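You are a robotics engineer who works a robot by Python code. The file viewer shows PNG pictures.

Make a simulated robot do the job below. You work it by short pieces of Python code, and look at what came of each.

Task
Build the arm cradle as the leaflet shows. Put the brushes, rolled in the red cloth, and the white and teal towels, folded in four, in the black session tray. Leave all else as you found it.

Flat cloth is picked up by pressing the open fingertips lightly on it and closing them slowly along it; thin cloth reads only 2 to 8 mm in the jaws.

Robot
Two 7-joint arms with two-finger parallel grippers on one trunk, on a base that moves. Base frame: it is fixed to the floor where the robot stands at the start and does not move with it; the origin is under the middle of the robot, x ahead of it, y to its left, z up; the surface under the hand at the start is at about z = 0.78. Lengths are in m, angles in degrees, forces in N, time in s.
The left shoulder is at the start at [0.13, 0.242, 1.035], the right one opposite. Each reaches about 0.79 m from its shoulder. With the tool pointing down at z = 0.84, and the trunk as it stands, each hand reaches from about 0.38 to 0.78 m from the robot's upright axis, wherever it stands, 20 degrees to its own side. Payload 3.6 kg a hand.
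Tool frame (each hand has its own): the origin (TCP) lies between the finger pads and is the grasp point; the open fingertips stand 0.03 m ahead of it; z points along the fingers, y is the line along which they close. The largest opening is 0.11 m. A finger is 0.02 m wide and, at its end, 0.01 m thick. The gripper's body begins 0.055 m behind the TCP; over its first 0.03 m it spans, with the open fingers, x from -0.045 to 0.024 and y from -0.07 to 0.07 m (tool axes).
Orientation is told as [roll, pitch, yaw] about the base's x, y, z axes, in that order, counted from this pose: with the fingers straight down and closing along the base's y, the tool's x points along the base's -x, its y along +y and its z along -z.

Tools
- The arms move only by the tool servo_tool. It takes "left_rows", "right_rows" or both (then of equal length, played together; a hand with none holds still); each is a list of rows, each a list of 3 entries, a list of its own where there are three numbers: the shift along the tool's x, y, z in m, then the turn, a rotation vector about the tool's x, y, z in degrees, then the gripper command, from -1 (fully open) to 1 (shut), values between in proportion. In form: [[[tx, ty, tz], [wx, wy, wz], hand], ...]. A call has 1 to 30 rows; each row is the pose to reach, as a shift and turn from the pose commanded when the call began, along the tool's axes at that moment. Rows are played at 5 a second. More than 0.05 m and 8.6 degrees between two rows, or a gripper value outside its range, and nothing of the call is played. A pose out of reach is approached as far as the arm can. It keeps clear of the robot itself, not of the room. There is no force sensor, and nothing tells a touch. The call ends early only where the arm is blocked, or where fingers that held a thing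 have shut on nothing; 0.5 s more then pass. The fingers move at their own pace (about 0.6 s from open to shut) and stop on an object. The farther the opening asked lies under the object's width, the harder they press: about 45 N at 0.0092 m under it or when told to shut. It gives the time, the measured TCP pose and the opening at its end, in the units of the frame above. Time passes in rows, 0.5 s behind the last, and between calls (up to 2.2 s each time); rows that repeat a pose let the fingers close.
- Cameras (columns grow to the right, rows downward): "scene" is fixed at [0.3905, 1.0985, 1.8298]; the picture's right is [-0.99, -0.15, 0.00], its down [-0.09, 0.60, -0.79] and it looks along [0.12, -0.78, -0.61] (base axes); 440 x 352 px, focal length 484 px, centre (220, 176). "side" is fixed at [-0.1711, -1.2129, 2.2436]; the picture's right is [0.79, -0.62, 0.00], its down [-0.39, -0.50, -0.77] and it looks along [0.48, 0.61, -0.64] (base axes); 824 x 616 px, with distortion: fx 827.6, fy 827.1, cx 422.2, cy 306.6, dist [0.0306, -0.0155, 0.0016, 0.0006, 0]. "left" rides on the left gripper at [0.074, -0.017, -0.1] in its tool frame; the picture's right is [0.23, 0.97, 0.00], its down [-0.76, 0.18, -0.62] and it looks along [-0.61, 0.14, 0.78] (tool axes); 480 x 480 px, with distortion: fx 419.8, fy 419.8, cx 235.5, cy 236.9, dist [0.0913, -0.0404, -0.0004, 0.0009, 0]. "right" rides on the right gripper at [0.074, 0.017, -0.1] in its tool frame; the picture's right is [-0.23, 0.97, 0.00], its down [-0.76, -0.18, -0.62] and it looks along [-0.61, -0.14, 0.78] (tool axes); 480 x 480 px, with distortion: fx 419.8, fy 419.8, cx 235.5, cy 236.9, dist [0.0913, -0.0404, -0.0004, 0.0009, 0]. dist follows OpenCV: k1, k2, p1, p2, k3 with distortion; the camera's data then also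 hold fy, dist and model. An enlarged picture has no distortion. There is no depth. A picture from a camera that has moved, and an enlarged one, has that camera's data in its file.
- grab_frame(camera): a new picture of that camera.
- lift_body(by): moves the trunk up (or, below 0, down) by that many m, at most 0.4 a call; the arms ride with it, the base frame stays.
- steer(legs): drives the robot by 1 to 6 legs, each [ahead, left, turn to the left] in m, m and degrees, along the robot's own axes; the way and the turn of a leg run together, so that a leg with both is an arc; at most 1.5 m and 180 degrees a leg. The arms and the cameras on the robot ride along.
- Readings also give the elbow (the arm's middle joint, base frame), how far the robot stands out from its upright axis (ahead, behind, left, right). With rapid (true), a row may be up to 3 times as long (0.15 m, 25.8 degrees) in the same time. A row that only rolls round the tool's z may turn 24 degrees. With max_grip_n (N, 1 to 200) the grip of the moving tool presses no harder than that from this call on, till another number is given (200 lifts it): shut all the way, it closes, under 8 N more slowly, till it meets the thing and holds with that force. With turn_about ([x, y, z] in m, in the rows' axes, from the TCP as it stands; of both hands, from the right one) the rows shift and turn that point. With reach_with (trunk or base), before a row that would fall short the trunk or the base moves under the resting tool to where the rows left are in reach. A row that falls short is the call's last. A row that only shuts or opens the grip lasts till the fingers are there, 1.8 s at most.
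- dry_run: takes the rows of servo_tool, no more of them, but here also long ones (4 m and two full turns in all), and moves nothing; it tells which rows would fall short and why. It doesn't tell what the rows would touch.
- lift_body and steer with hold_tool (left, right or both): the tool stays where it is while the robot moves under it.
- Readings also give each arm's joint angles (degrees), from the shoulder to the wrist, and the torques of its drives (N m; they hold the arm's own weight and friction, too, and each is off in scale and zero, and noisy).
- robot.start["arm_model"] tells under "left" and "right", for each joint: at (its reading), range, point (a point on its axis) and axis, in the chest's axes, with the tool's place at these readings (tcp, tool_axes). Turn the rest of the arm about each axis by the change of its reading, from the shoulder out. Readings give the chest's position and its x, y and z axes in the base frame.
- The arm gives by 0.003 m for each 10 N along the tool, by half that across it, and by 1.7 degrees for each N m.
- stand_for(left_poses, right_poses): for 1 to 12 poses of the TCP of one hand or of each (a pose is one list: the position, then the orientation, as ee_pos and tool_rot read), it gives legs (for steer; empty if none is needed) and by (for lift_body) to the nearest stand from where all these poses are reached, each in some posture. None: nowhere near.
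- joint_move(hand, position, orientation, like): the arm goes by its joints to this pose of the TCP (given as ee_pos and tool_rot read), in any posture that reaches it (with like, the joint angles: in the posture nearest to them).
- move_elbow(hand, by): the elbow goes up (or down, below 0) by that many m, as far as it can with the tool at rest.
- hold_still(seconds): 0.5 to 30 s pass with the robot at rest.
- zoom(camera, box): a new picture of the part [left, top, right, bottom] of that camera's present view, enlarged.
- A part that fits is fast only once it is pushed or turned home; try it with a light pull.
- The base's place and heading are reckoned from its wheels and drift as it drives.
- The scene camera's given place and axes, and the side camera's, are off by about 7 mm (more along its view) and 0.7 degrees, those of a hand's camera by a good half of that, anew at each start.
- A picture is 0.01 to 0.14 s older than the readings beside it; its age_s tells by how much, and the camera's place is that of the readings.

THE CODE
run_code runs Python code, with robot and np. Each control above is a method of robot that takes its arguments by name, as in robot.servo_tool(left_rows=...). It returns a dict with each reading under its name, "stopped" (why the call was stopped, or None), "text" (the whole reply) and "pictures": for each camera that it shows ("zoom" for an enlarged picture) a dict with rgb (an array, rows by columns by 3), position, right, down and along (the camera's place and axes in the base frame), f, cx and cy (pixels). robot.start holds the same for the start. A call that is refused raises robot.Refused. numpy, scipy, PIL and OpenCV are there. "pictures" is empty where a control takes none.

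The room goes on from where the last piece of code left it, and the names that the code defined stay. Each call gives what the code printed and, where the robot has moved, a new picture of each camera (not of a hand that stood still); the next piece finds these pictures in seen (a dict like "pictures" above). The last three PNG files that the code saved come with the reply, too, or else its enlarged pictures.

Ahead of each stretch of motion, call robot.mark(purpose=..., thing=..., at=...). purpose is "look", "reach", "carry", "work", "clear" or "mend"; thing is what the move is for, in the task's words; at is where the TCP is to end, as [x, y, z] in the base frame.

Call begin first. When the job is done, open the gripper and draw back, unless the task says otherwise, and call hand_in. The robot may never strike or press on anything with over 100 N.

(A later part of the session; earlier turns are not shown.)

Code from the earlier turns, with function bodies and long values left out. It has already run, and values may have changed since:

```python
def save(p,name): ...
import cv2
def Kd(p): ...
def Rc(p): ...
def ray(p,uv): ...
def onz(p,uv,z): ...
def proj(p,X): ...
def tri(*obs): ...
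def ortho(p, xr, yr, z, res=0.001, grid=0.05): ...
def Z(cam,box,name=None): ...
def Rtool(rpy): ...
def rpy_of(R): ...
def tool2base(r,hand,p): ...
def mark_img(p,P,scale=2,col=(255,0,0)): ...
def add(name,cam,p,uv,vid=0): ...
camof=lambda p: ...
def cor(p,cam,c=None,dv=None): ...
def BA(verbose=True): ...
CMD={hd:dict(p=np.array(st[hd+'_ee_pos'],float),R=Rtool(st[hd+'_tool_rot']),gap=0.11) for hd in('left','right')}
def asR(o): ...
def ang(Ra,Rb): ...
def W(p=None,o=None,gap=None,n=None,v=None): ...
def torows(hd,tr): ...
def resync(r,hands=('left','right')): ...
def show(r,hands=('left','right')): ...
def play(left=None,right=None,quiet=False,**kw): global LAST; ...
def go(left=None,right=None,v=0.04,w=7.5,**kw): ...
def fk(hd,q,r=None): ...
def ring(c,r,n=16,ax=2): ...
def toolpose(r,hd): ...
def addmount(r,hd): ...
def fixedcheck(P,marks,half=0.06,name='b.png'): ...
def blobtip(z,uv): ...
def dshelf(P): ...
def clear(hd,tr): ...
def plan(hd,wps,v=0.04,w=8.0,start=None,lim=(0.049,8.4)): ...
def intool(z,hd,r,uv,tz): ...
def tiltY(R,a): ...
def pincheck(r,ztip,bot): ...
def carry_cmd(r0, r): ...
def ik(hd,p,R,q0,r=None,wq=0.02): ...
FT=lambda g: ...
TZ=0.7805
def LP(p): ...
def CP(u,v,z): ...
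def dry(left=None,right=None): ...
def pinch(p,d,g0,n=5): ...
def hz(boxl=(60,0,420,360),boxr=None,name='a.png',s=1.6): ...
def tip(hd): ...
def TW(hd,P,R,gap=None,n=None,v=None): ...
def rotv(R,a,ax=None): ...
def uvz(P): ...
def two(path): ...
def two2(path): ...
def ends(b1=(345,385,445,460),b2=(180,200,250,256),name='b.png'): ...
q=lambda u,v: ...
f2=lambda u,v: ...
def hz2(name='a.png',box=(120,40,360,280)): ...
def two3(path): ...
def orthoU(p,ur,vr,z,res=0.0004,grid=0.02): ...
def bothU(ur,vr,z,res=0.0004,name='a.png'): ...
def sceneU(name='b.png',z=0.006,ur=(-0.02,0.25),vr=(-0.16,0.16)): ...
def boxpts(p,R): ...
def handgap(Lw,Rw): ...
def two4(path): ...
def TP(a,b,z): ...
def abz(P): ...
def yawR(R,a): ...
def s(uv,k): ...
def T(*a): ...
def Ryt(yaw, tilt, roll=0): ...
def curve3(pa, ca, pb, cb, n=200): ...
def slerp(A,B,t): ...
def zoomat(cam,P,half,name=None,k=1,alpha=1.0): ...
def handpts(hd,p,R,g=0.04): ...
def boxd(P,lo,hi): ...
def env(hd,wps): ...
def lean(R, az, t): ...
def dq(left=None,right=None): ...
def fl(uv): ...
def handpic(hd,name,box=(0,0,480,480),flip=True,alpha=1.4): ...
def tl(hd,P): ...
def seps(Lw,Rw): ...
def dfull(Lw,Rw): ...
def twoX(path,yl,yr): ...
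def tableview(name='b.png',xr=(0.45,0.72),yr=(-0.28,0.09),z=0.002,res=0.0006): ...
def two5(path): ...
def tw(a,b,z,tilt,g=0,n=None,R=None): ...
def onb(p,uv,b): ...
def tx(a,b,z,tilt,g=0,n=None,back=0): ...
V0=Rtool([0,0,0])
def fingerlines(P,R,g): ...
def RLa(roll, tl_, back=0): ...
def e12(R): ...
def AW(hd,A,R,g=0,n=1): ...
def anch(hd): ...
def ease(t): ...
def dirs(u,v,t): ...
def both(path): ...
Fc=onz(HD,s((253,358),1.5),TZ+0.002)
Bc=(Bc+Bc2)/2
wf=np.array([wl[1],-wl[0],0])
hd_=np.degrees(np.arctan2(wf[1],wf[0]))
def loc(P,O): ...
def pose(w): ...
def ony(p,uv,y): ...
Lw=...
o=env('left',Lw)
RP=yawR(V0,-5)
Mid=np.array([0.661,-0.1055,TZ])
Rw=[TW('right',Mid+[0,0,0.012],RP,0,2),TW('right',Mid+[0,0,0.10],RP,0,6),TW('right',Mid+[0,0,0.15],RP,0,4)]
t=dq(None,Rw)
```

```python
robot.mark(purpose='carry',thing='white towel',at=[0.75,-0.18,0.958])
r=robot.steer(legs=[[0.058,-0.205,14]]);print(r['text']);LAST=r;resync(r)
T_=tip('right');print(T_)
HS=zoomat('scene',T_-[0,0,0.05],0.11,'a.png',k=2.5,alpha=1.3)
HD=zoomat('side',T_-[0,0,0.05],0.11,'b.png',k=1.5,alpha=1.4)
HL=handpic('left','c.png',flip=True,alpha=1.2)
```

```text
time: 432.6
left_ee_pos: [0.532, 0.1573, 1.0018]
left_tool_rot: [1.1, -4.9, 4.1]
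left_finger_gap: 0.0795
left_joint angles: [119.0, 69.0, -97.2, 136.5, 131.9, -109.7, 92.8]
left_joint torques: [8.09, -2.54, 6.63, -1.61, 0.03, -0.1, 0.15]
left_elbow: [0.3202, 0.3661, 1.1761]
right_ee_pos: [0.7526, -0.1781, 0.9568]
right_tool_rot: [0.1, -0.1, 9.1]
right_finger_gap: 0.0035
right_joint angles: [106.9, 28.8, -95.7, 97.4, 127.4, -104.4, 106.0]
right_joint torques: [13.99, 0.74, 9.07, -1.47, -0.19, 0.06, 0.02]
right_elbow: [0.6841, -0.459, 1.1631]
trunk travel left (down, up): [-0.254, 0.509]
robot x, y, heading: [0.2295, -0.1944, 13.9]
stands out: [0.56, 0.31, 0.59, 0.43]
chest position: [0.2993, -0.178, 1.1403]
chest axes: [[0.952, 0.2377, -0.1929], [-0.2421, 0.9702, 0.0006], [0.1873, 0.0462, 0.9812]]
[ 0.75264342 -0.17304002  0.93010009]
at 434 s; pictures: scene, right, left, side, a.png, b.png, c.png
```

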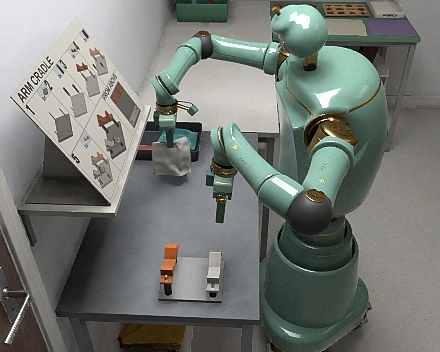

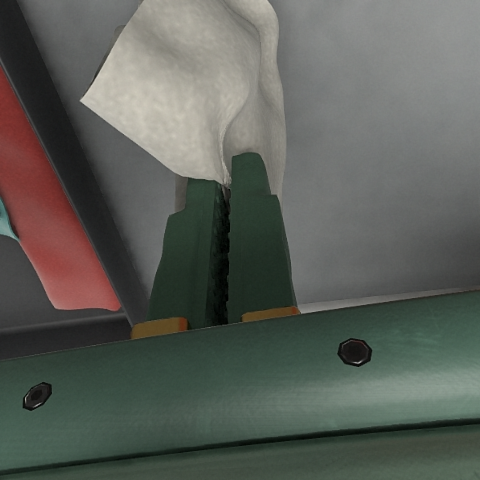

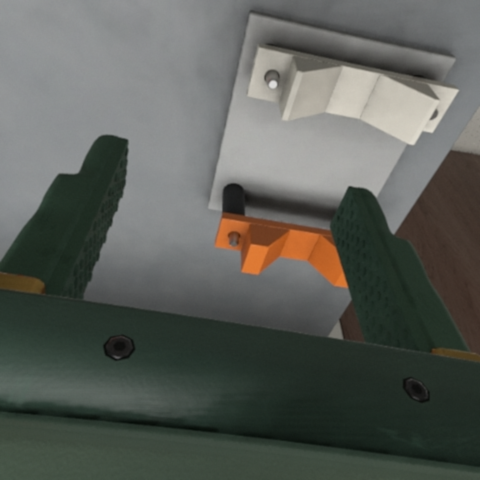

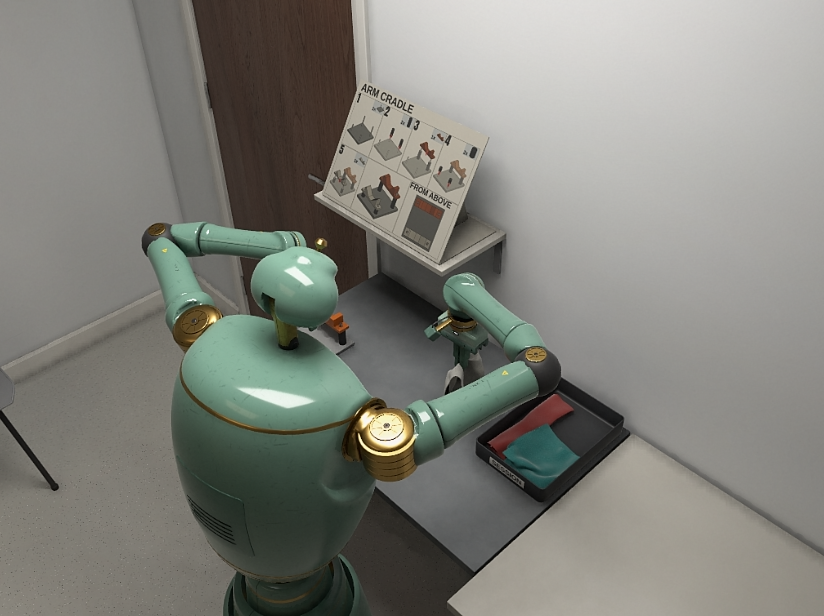

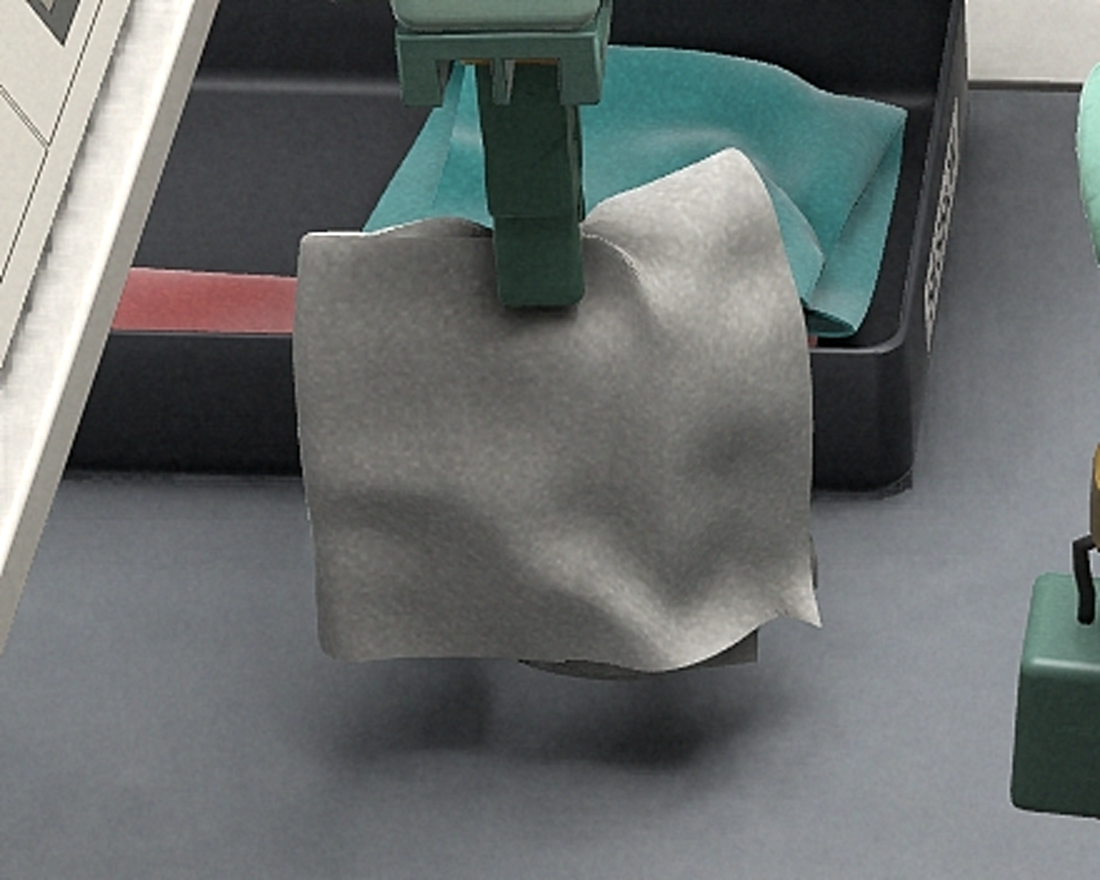

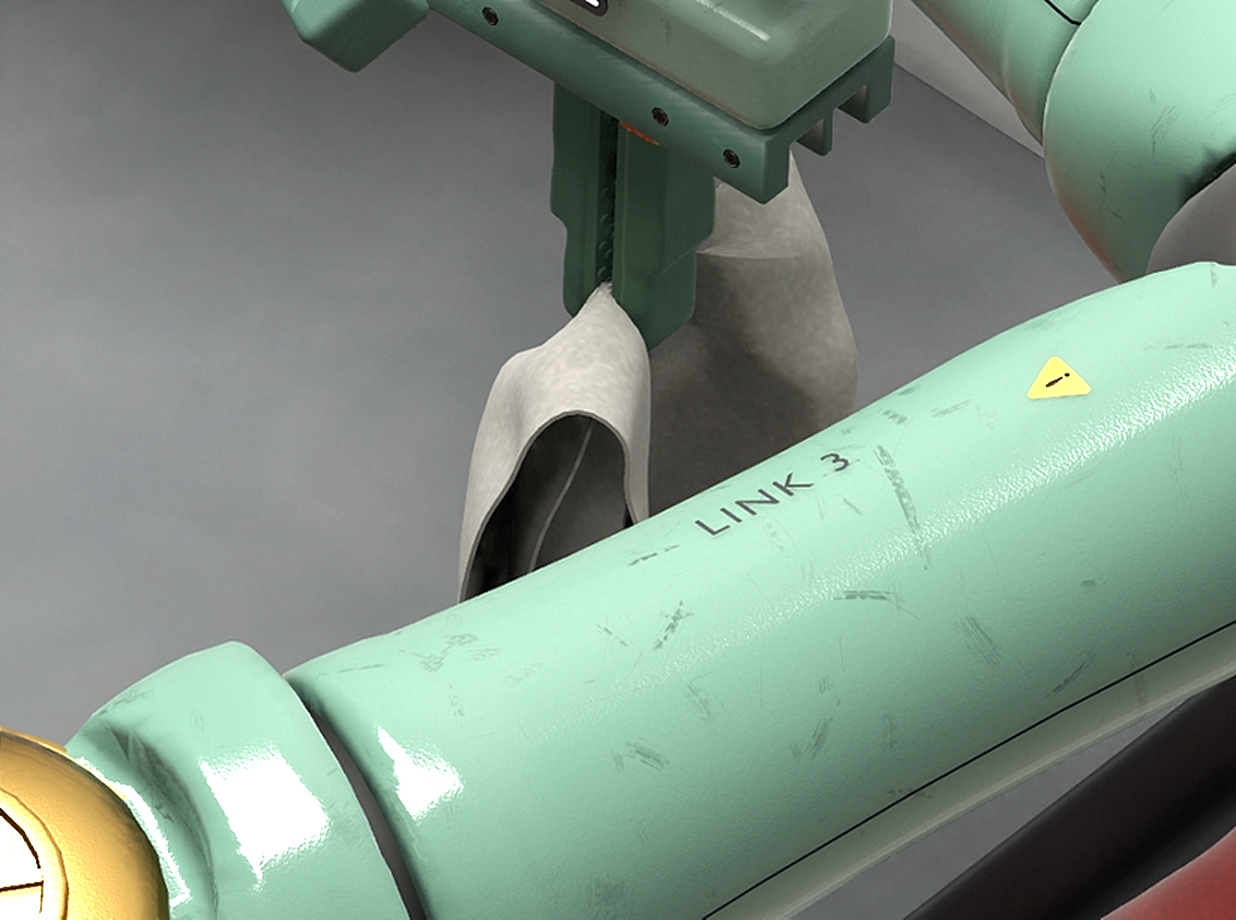

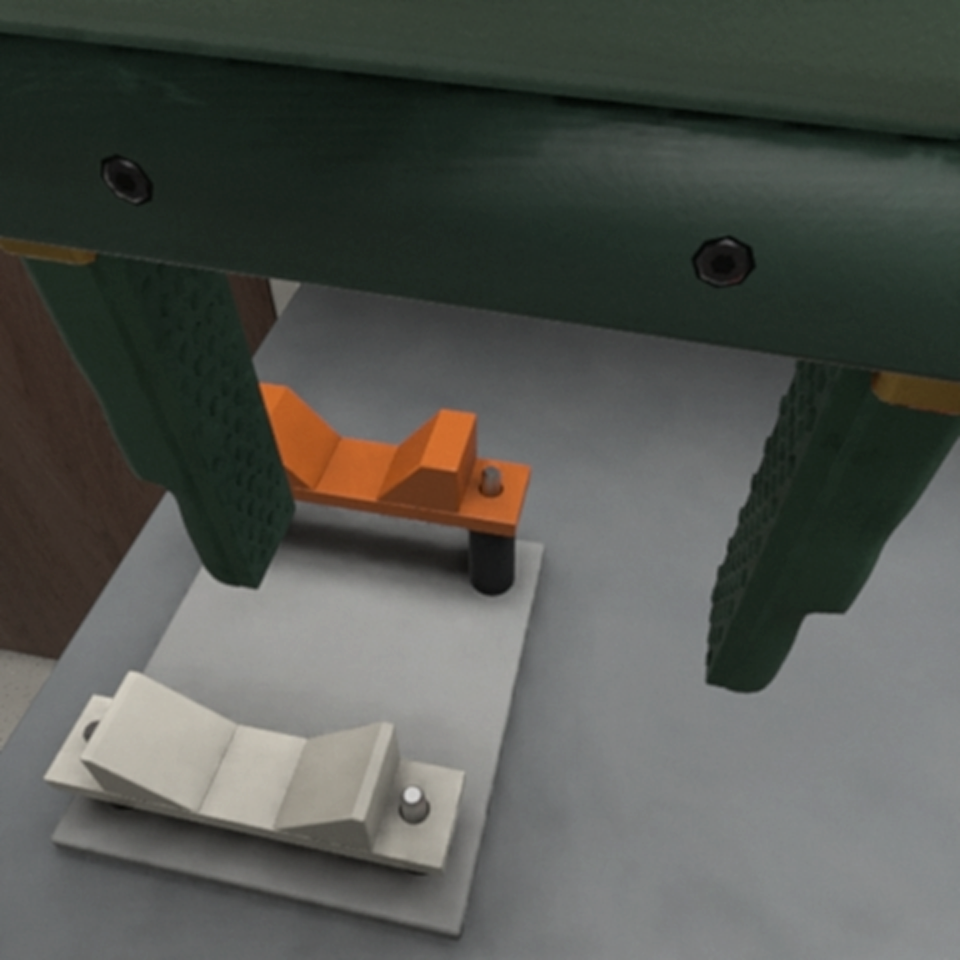

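```python
c=CMD['right'];R=c['R'];T_=tip('right')
def fp(x,y,z=0): return T_+R@np.array([x,y,z])
def draw(p,k,name):
    im=cv2.convertScaleAbs(cv2.resize(p['rgb'],None,fx=k,fy=k,interpolation=cv2.INTER_CUBIC),alpha=1.8).copy()
    for sg in(-1,1):
        for y in(0.002,0.012):
            L=np.array([fp(-.01,sg*y,-.05),fp(-.01,sg*y),fp(.01,sg*y),fp(.01,sg*y,-.05)]);cv2.polylines(im,[np.int32((proj(p,L)+.5)*k)],False,(255,0,0),1)
    save(im,name)
HS2=zoomat('scene',T_+[0,0,0.02],0.045);HD2=zoomat('side',T_+[0,0,0.02],0.045)
draw(HS2,2.5,'a.png');draw(HD2,1.5,'b.png')
HR=handpic('right','c.png',flip=True,alpha=1.6)
im=cv2.convertScaleAbs(cv2.resize(HR['rgb'],None,fx=2,fy=2,interpolation=cv2.INTER_CUBIC),alpha=1.8).copy()
for bb in(0.093,0.099):
    L=np.array([TP(a_,bb,0.05) for a_ in np.linspace(-0.14,0.14,15)]);cv2.polylines(im,[np.int32((proj(HR,L)+.5)*2)],False,(255,255,0),1)
L=np.array([TP(0.14,b_,0.05) for b_ in np.linspace(-0.09,0.09,15)]);cv2.polylines(im,[np.int32((proj(HR,L)+.5)*2)],False,(255,255,0),1)
save(im[::-1,::-1].copy(),'c.png')
```

```text
at 435 s; pictures: a.png, b.png, c.png
```

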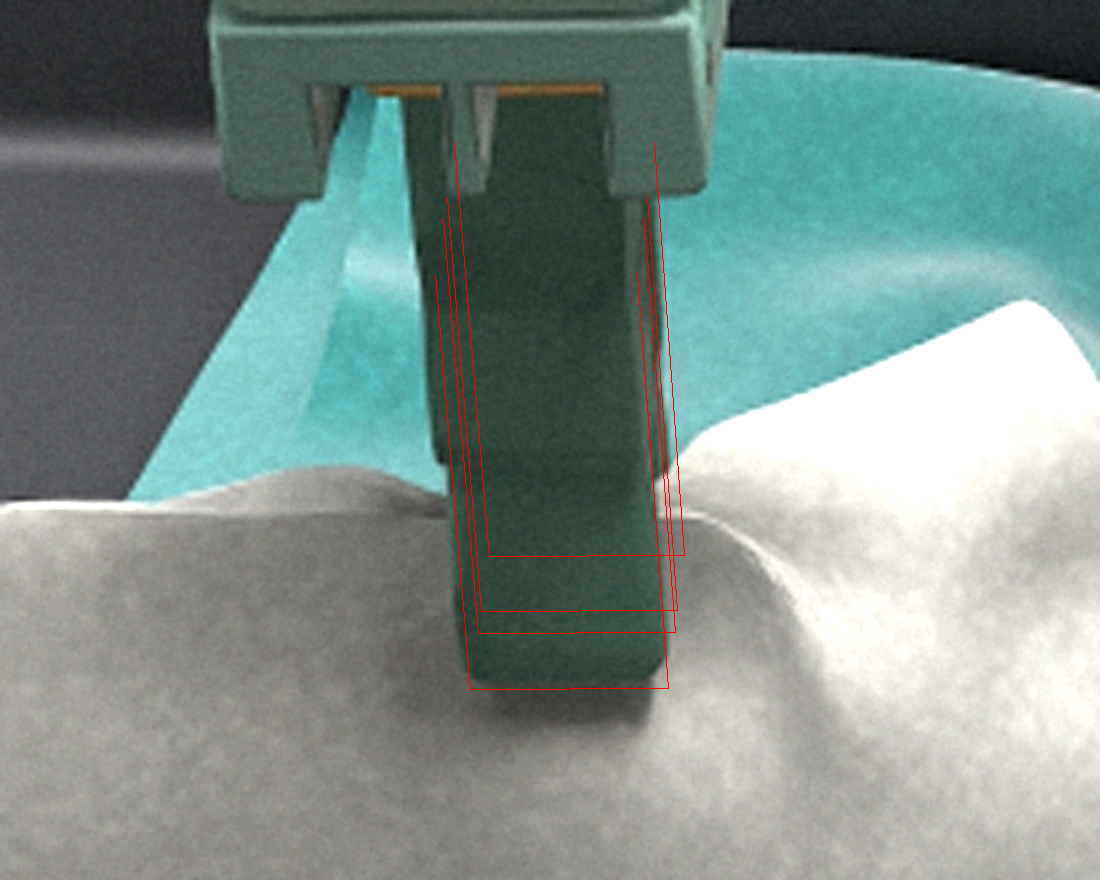

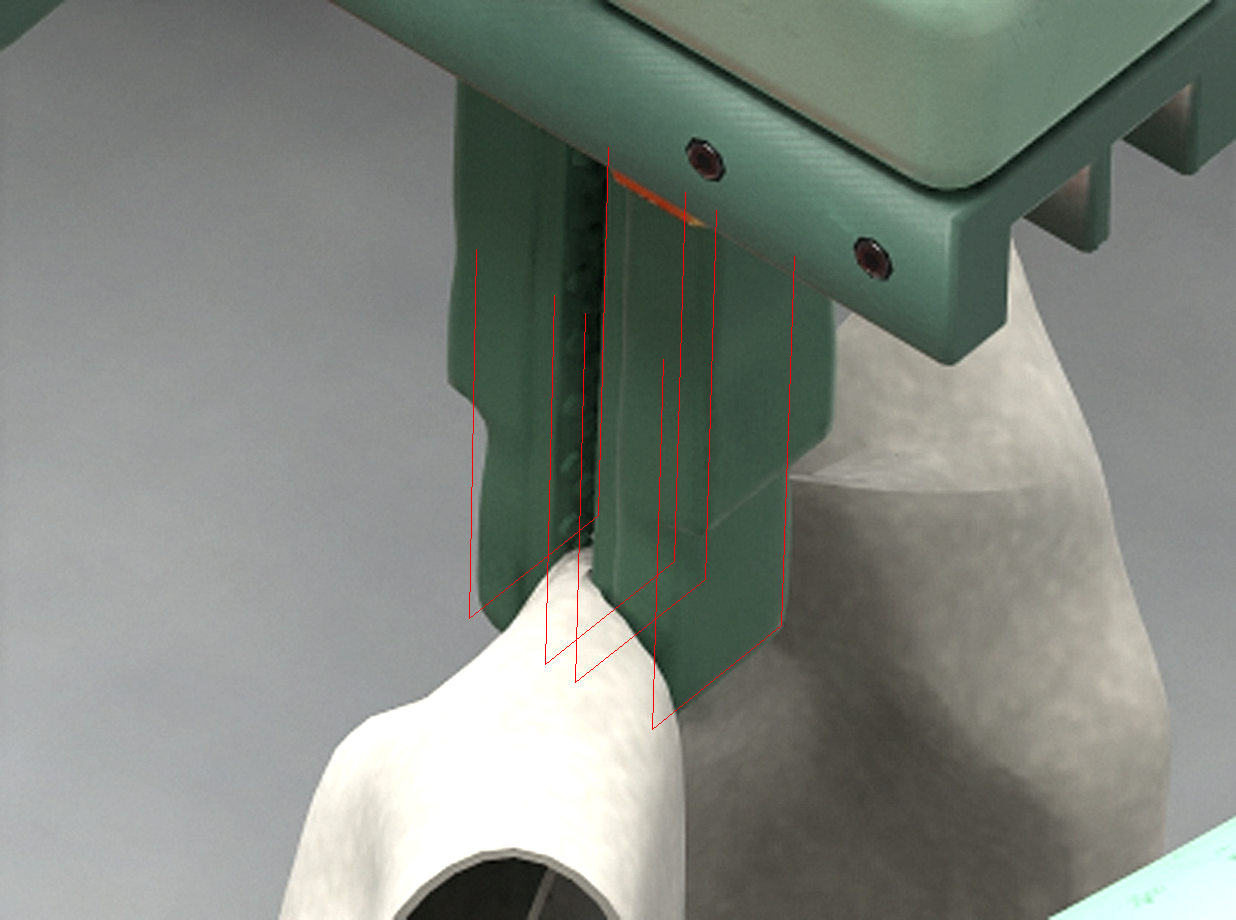

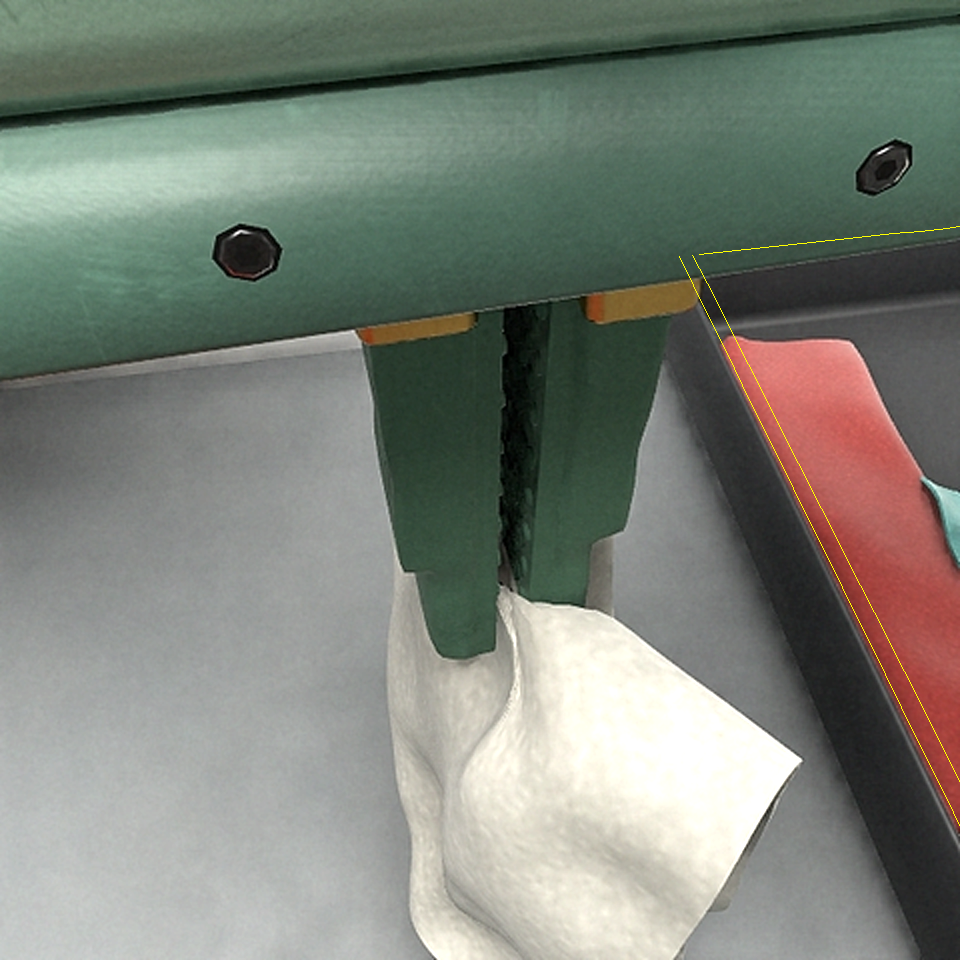

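```python
D_=zoomat('side',TP(0.04,0,0.03),0.13)
im=cv2.convertScaleAbs(cv2.resize(D_['rgb'],None,fx=1.5,fy=1.5,interpolation=cv2.INTER_CUBIC),alpha=1.9).copy()
for z,col in((0.05,(255,255,0)),(0.004,(255,0,0))):
    L=np.array([TP(-0.144,0.093,z),TP(0.14,0.093,z),TP(0.14,-0.093,z),TP(-0.144,-0.093,z)]);cv2.polylines(im,[np.int32((proj(D_,L)+.5)*1.5)],True,col,1)
save(im,'a.png')
S_=zoomat('scene',TP(0.02,0,0.03),0.13)
im=cv2.convertScaleAbs(cv2.resize(S_['rgb'],None,fx=2.5,fy=2.5,interpolation=cv2.INTER_CUBIC),alpha=1.9).copy()
for z,col in((0.05,(255,255,0)),(0.004,(255,0,0))):
    L=np.array([TP(-0.144,0.093,z),TP(0.14,0.093,z),TP(0.14,-0.093,z),TP(-0.144,-0.093,z)]);cv2.polylines(im,[np.int32((proj(S_,L)+.5)*2.5)],True,col,1)
save(im,'b.png')
```

```text
at 435 s; pictures: a.png, b.png
```

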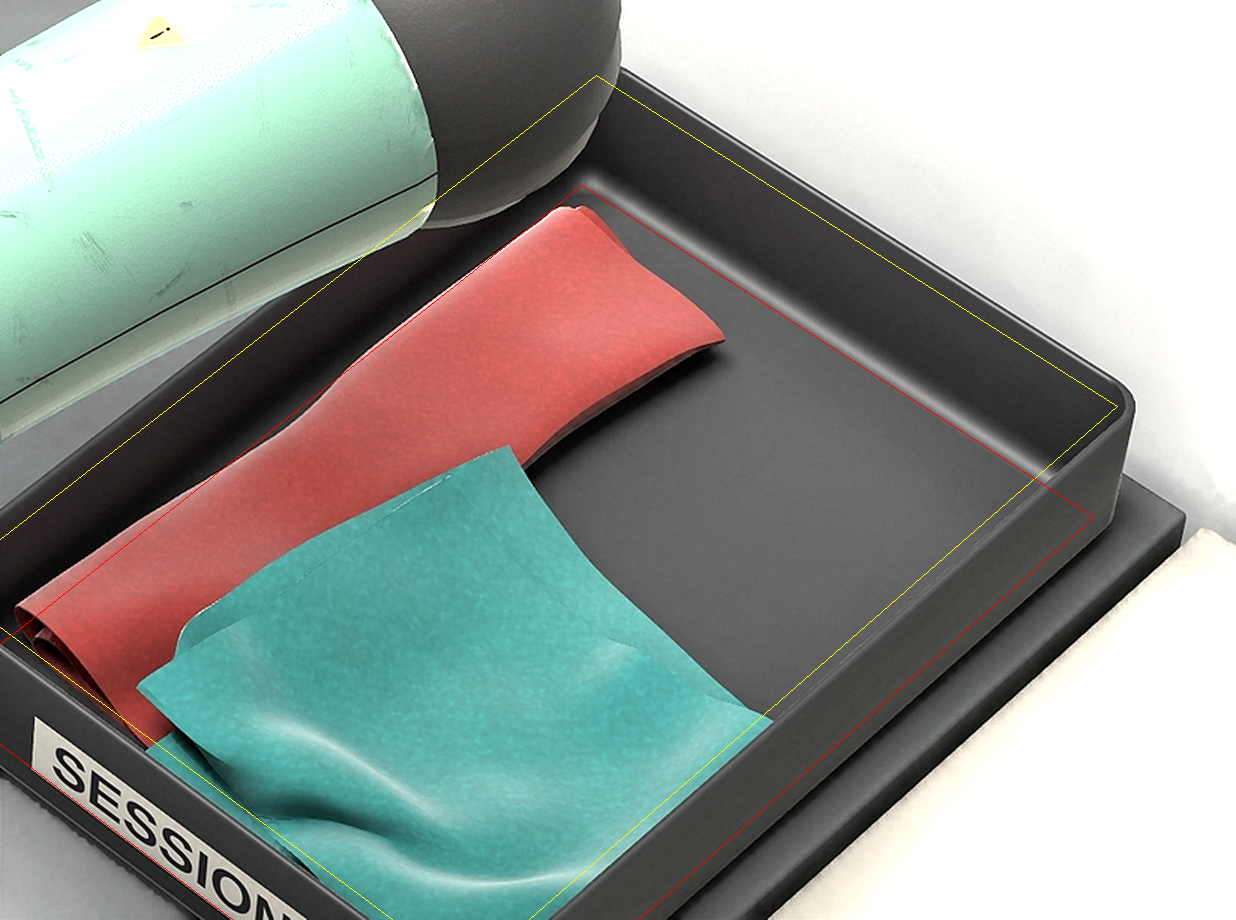

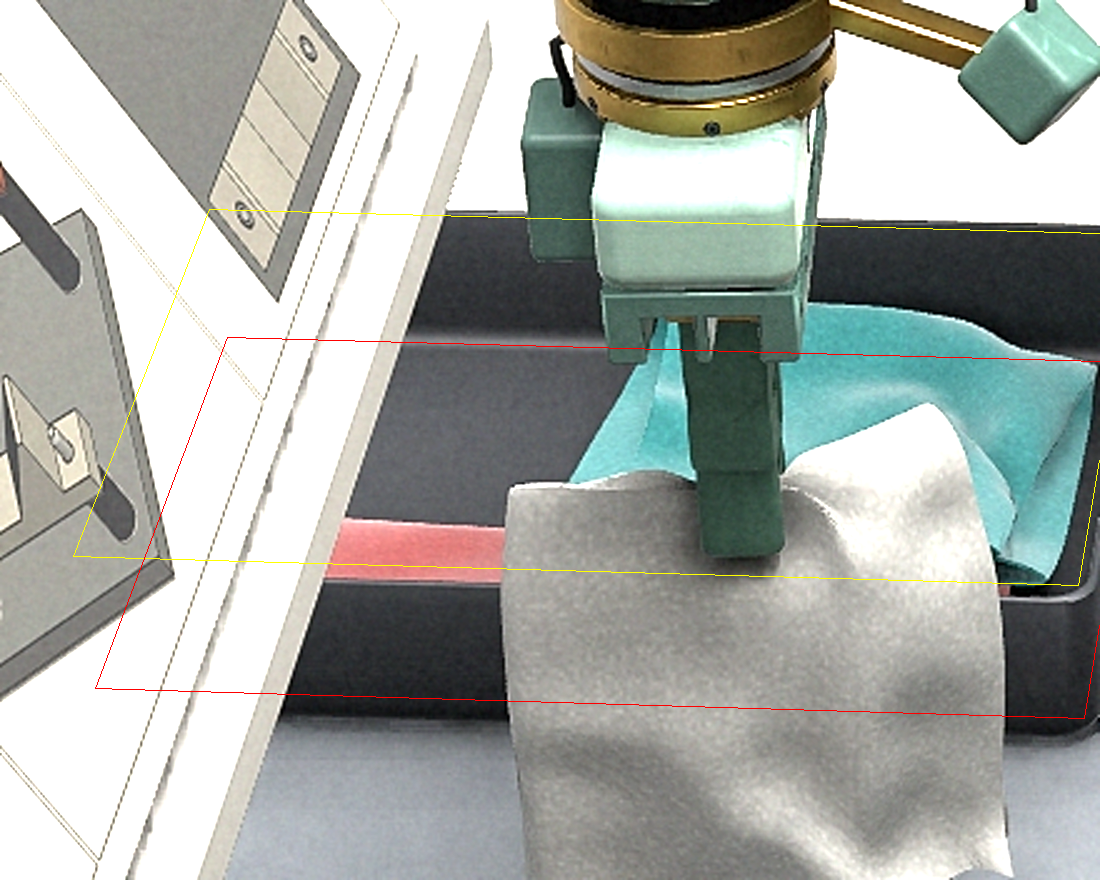

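```python
w1=[tx(-0.04,0.19,0.147,0,0,2),tx(0.045,0.165,0.14,0,0,4),tx(0.069,0.14,0.137,-2,0,2),tx(0.07,0.10,0.133,-9,0,3),tx(0.07,0.045,0.112,-24,0,4,back=2),tx(0.072,0.012,0.088,-31,0,3,back=3)]
w2=[tx(0.074,-0.03,0.056,-30,0,3,back=4),tx(0.074,-0.062,0.031,-22,0,3,back=4)]
t=dq(None,w1+w2);print(t[:400]);o=env('right',w1+w2);print(o.round(3)[:,2:].T)
```

```text
every row is in reach
right min cradle 0.314 table 0.027 tray 0.012 shelf 0.057
[[0.136 0.126 0.121 0.116 0.111 0.106 0.098 0.092 0.087 0.083 0.081 0.077
  0.075 0.074 0.076 0.076 0.072 0.067 0.062 0.057 0.048 0.036 0.024 0.012]
 [0.057 0.069 0.076 0.082 0.088 0.095 0.107 0.12  0.136 0.154 0.172 0.195
  0.218 0.242 0.264 0.281 0.298 0.315 0.331 0.348 0.365 0.375 0.383 0.39 ]]
at 435 s; pictures: scene, side
```

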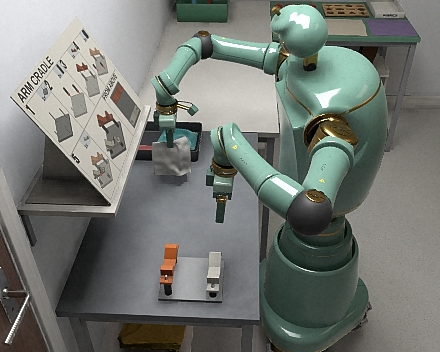

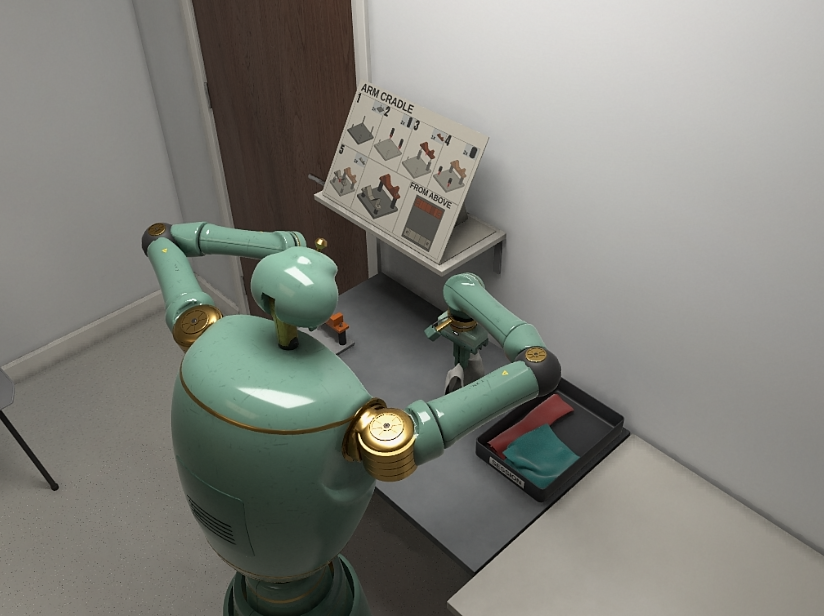

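```python
robot.mark(purpose='carry',thing='white towel',at=list(w2[-1]['p']))
r=go(None,w1)
HS=zoomat('scene',TP(0.05,0.04,0.06),0.11,'a.png',k=2.5,alpha=1.4)
HD=zoomat('side',TP(0.06,0.03,0.06),0.11,'b.png',k=1.5,alpha=1.4)
HR=handpic('right','c.png',flip=True,alpha=1.2)
```

```text
right pos [0.9174, -0.3827, 0.8913] err mm [-1.   0.1  0.4] rot [31.1, -2.6, 3.7] gap 0.0035 
   q [82.8, 48.8, -72.0, 58.9, 133.8, -90.4, 40.3] tq [14.64, 3.56, 7.65, 0.54, 0.18, 0.42, 0.17] elb [0.639, -0.564, 1.0739]
t 438.7 chest [0.2988, -0.1772, 1.1406] base [0.2292, -0.1939, 13.9] stopped None
at 439 s; pictures: scene, right, side, a.png, b.png, c.png
```

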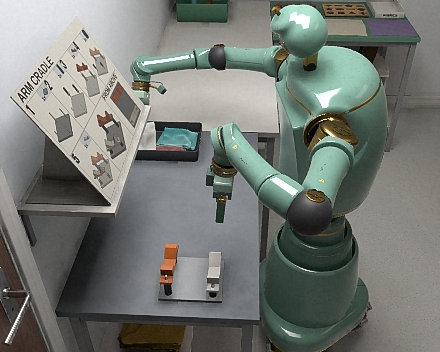

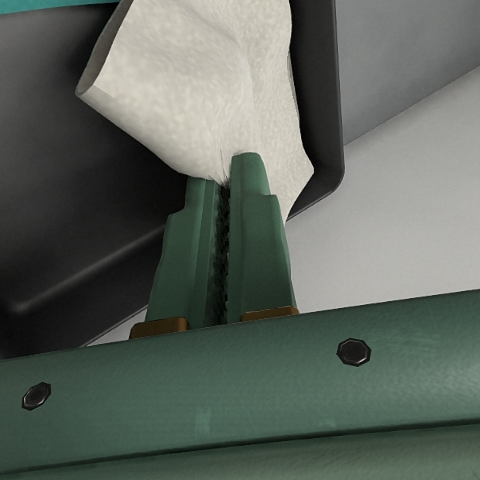

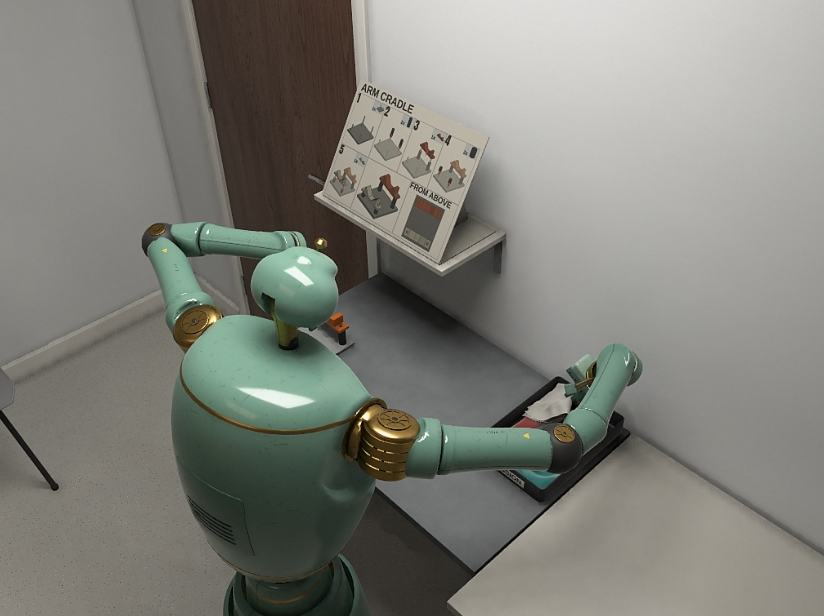

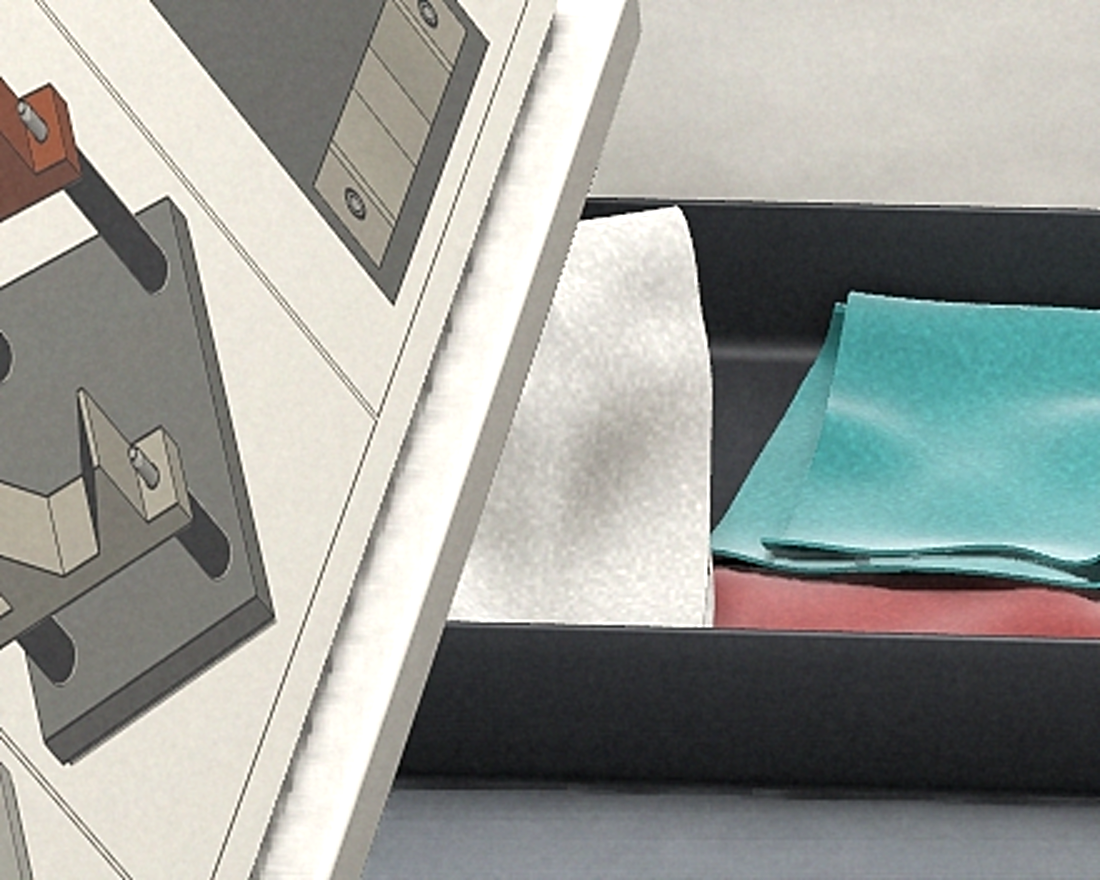

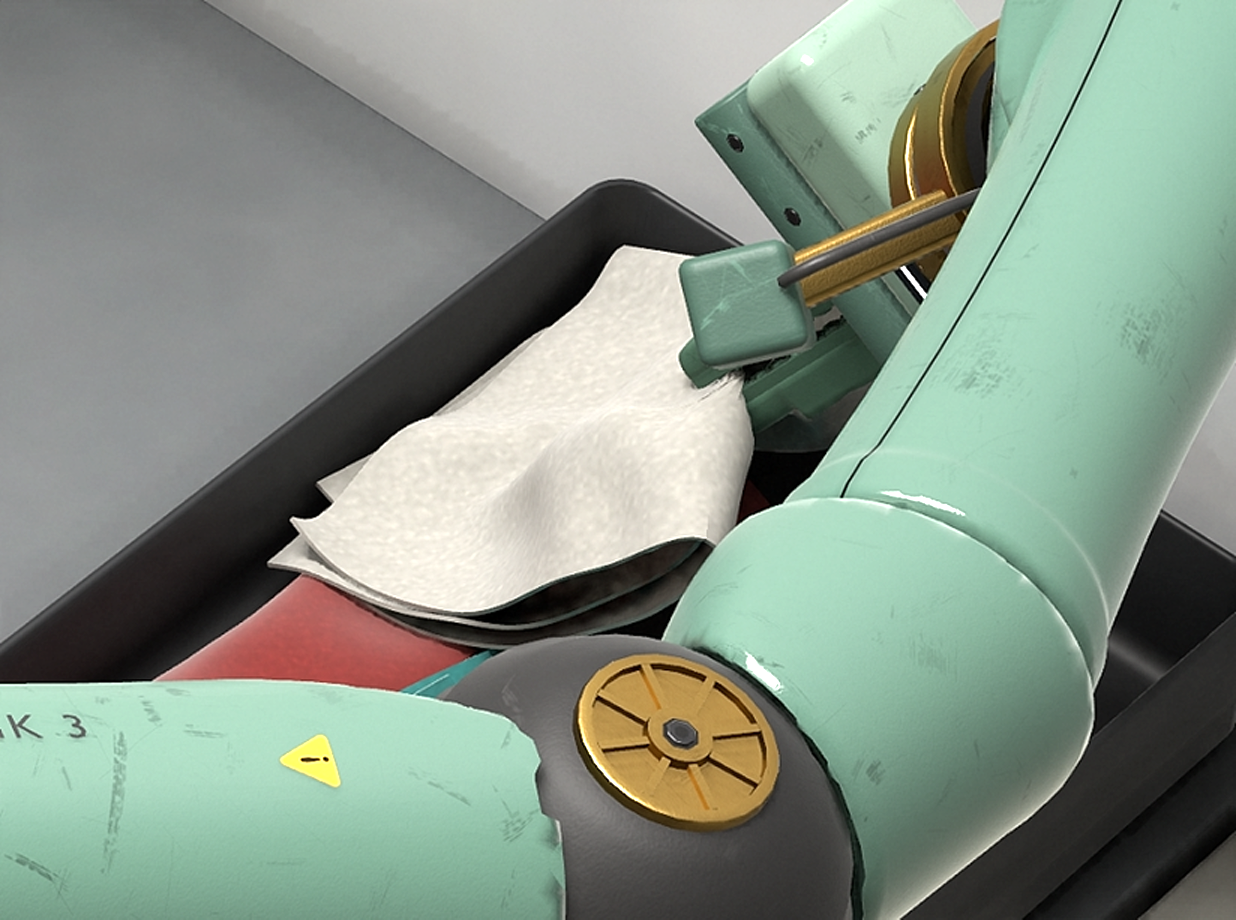

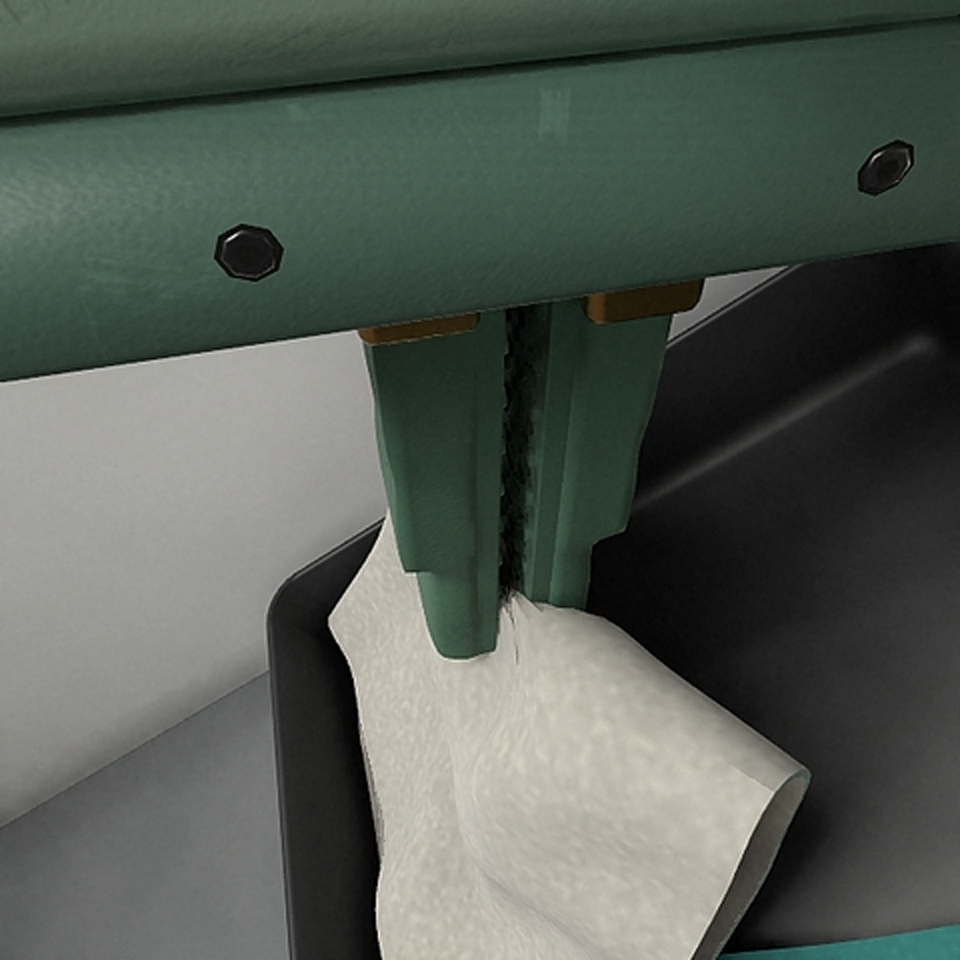

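```python
w2=[tx(0.072,-0.028,0.06,-31,0,3,back=3),tx(0.072,-0.062,0.033,-24,0,3,back=3)]
t=dq(None,w2);print(t[:300]);o=env('right',w2);assert 'every row' in t and o[:,2].min()>0.008
r=go(None,w2)
HS=zoomat('scene',TP(0.05,0.0,0.03),0.10,'a.png',k=2.5,alpha=1.4)
HD=zoomat('side',TP(0.07,0.0,0.03),0.10,'b.png',k=1.5,alpha=1.4)
HR=handpic('right','c.png',flip=True,alpha=1.2)
```

```text
every row is in reach
right min cradle 0.564 table 0.028 tray 0.011 shelf 0.331
right pos [0.9246, -0.4524, 0.8376] err mm [-0.5  0.8  0. ] rot [24.0, -2.8, 4.3] gap 0.0035 
   q [79.2, 47.9, -71.6, 47.4, 129.3, -91.3, 29.5] tq [14.63, 5.09, 6.46, 0.44, 0.07, 0.28, 0.14] elb [0.637, -0.561, 1.06]
t 440.7 chest [0.299, -0.177, 1.1405] base [0.2292, -0.1939, 13.9] stopped None
at 441 s; pictures: scene, right, side, a.png, b.png, c.png
```

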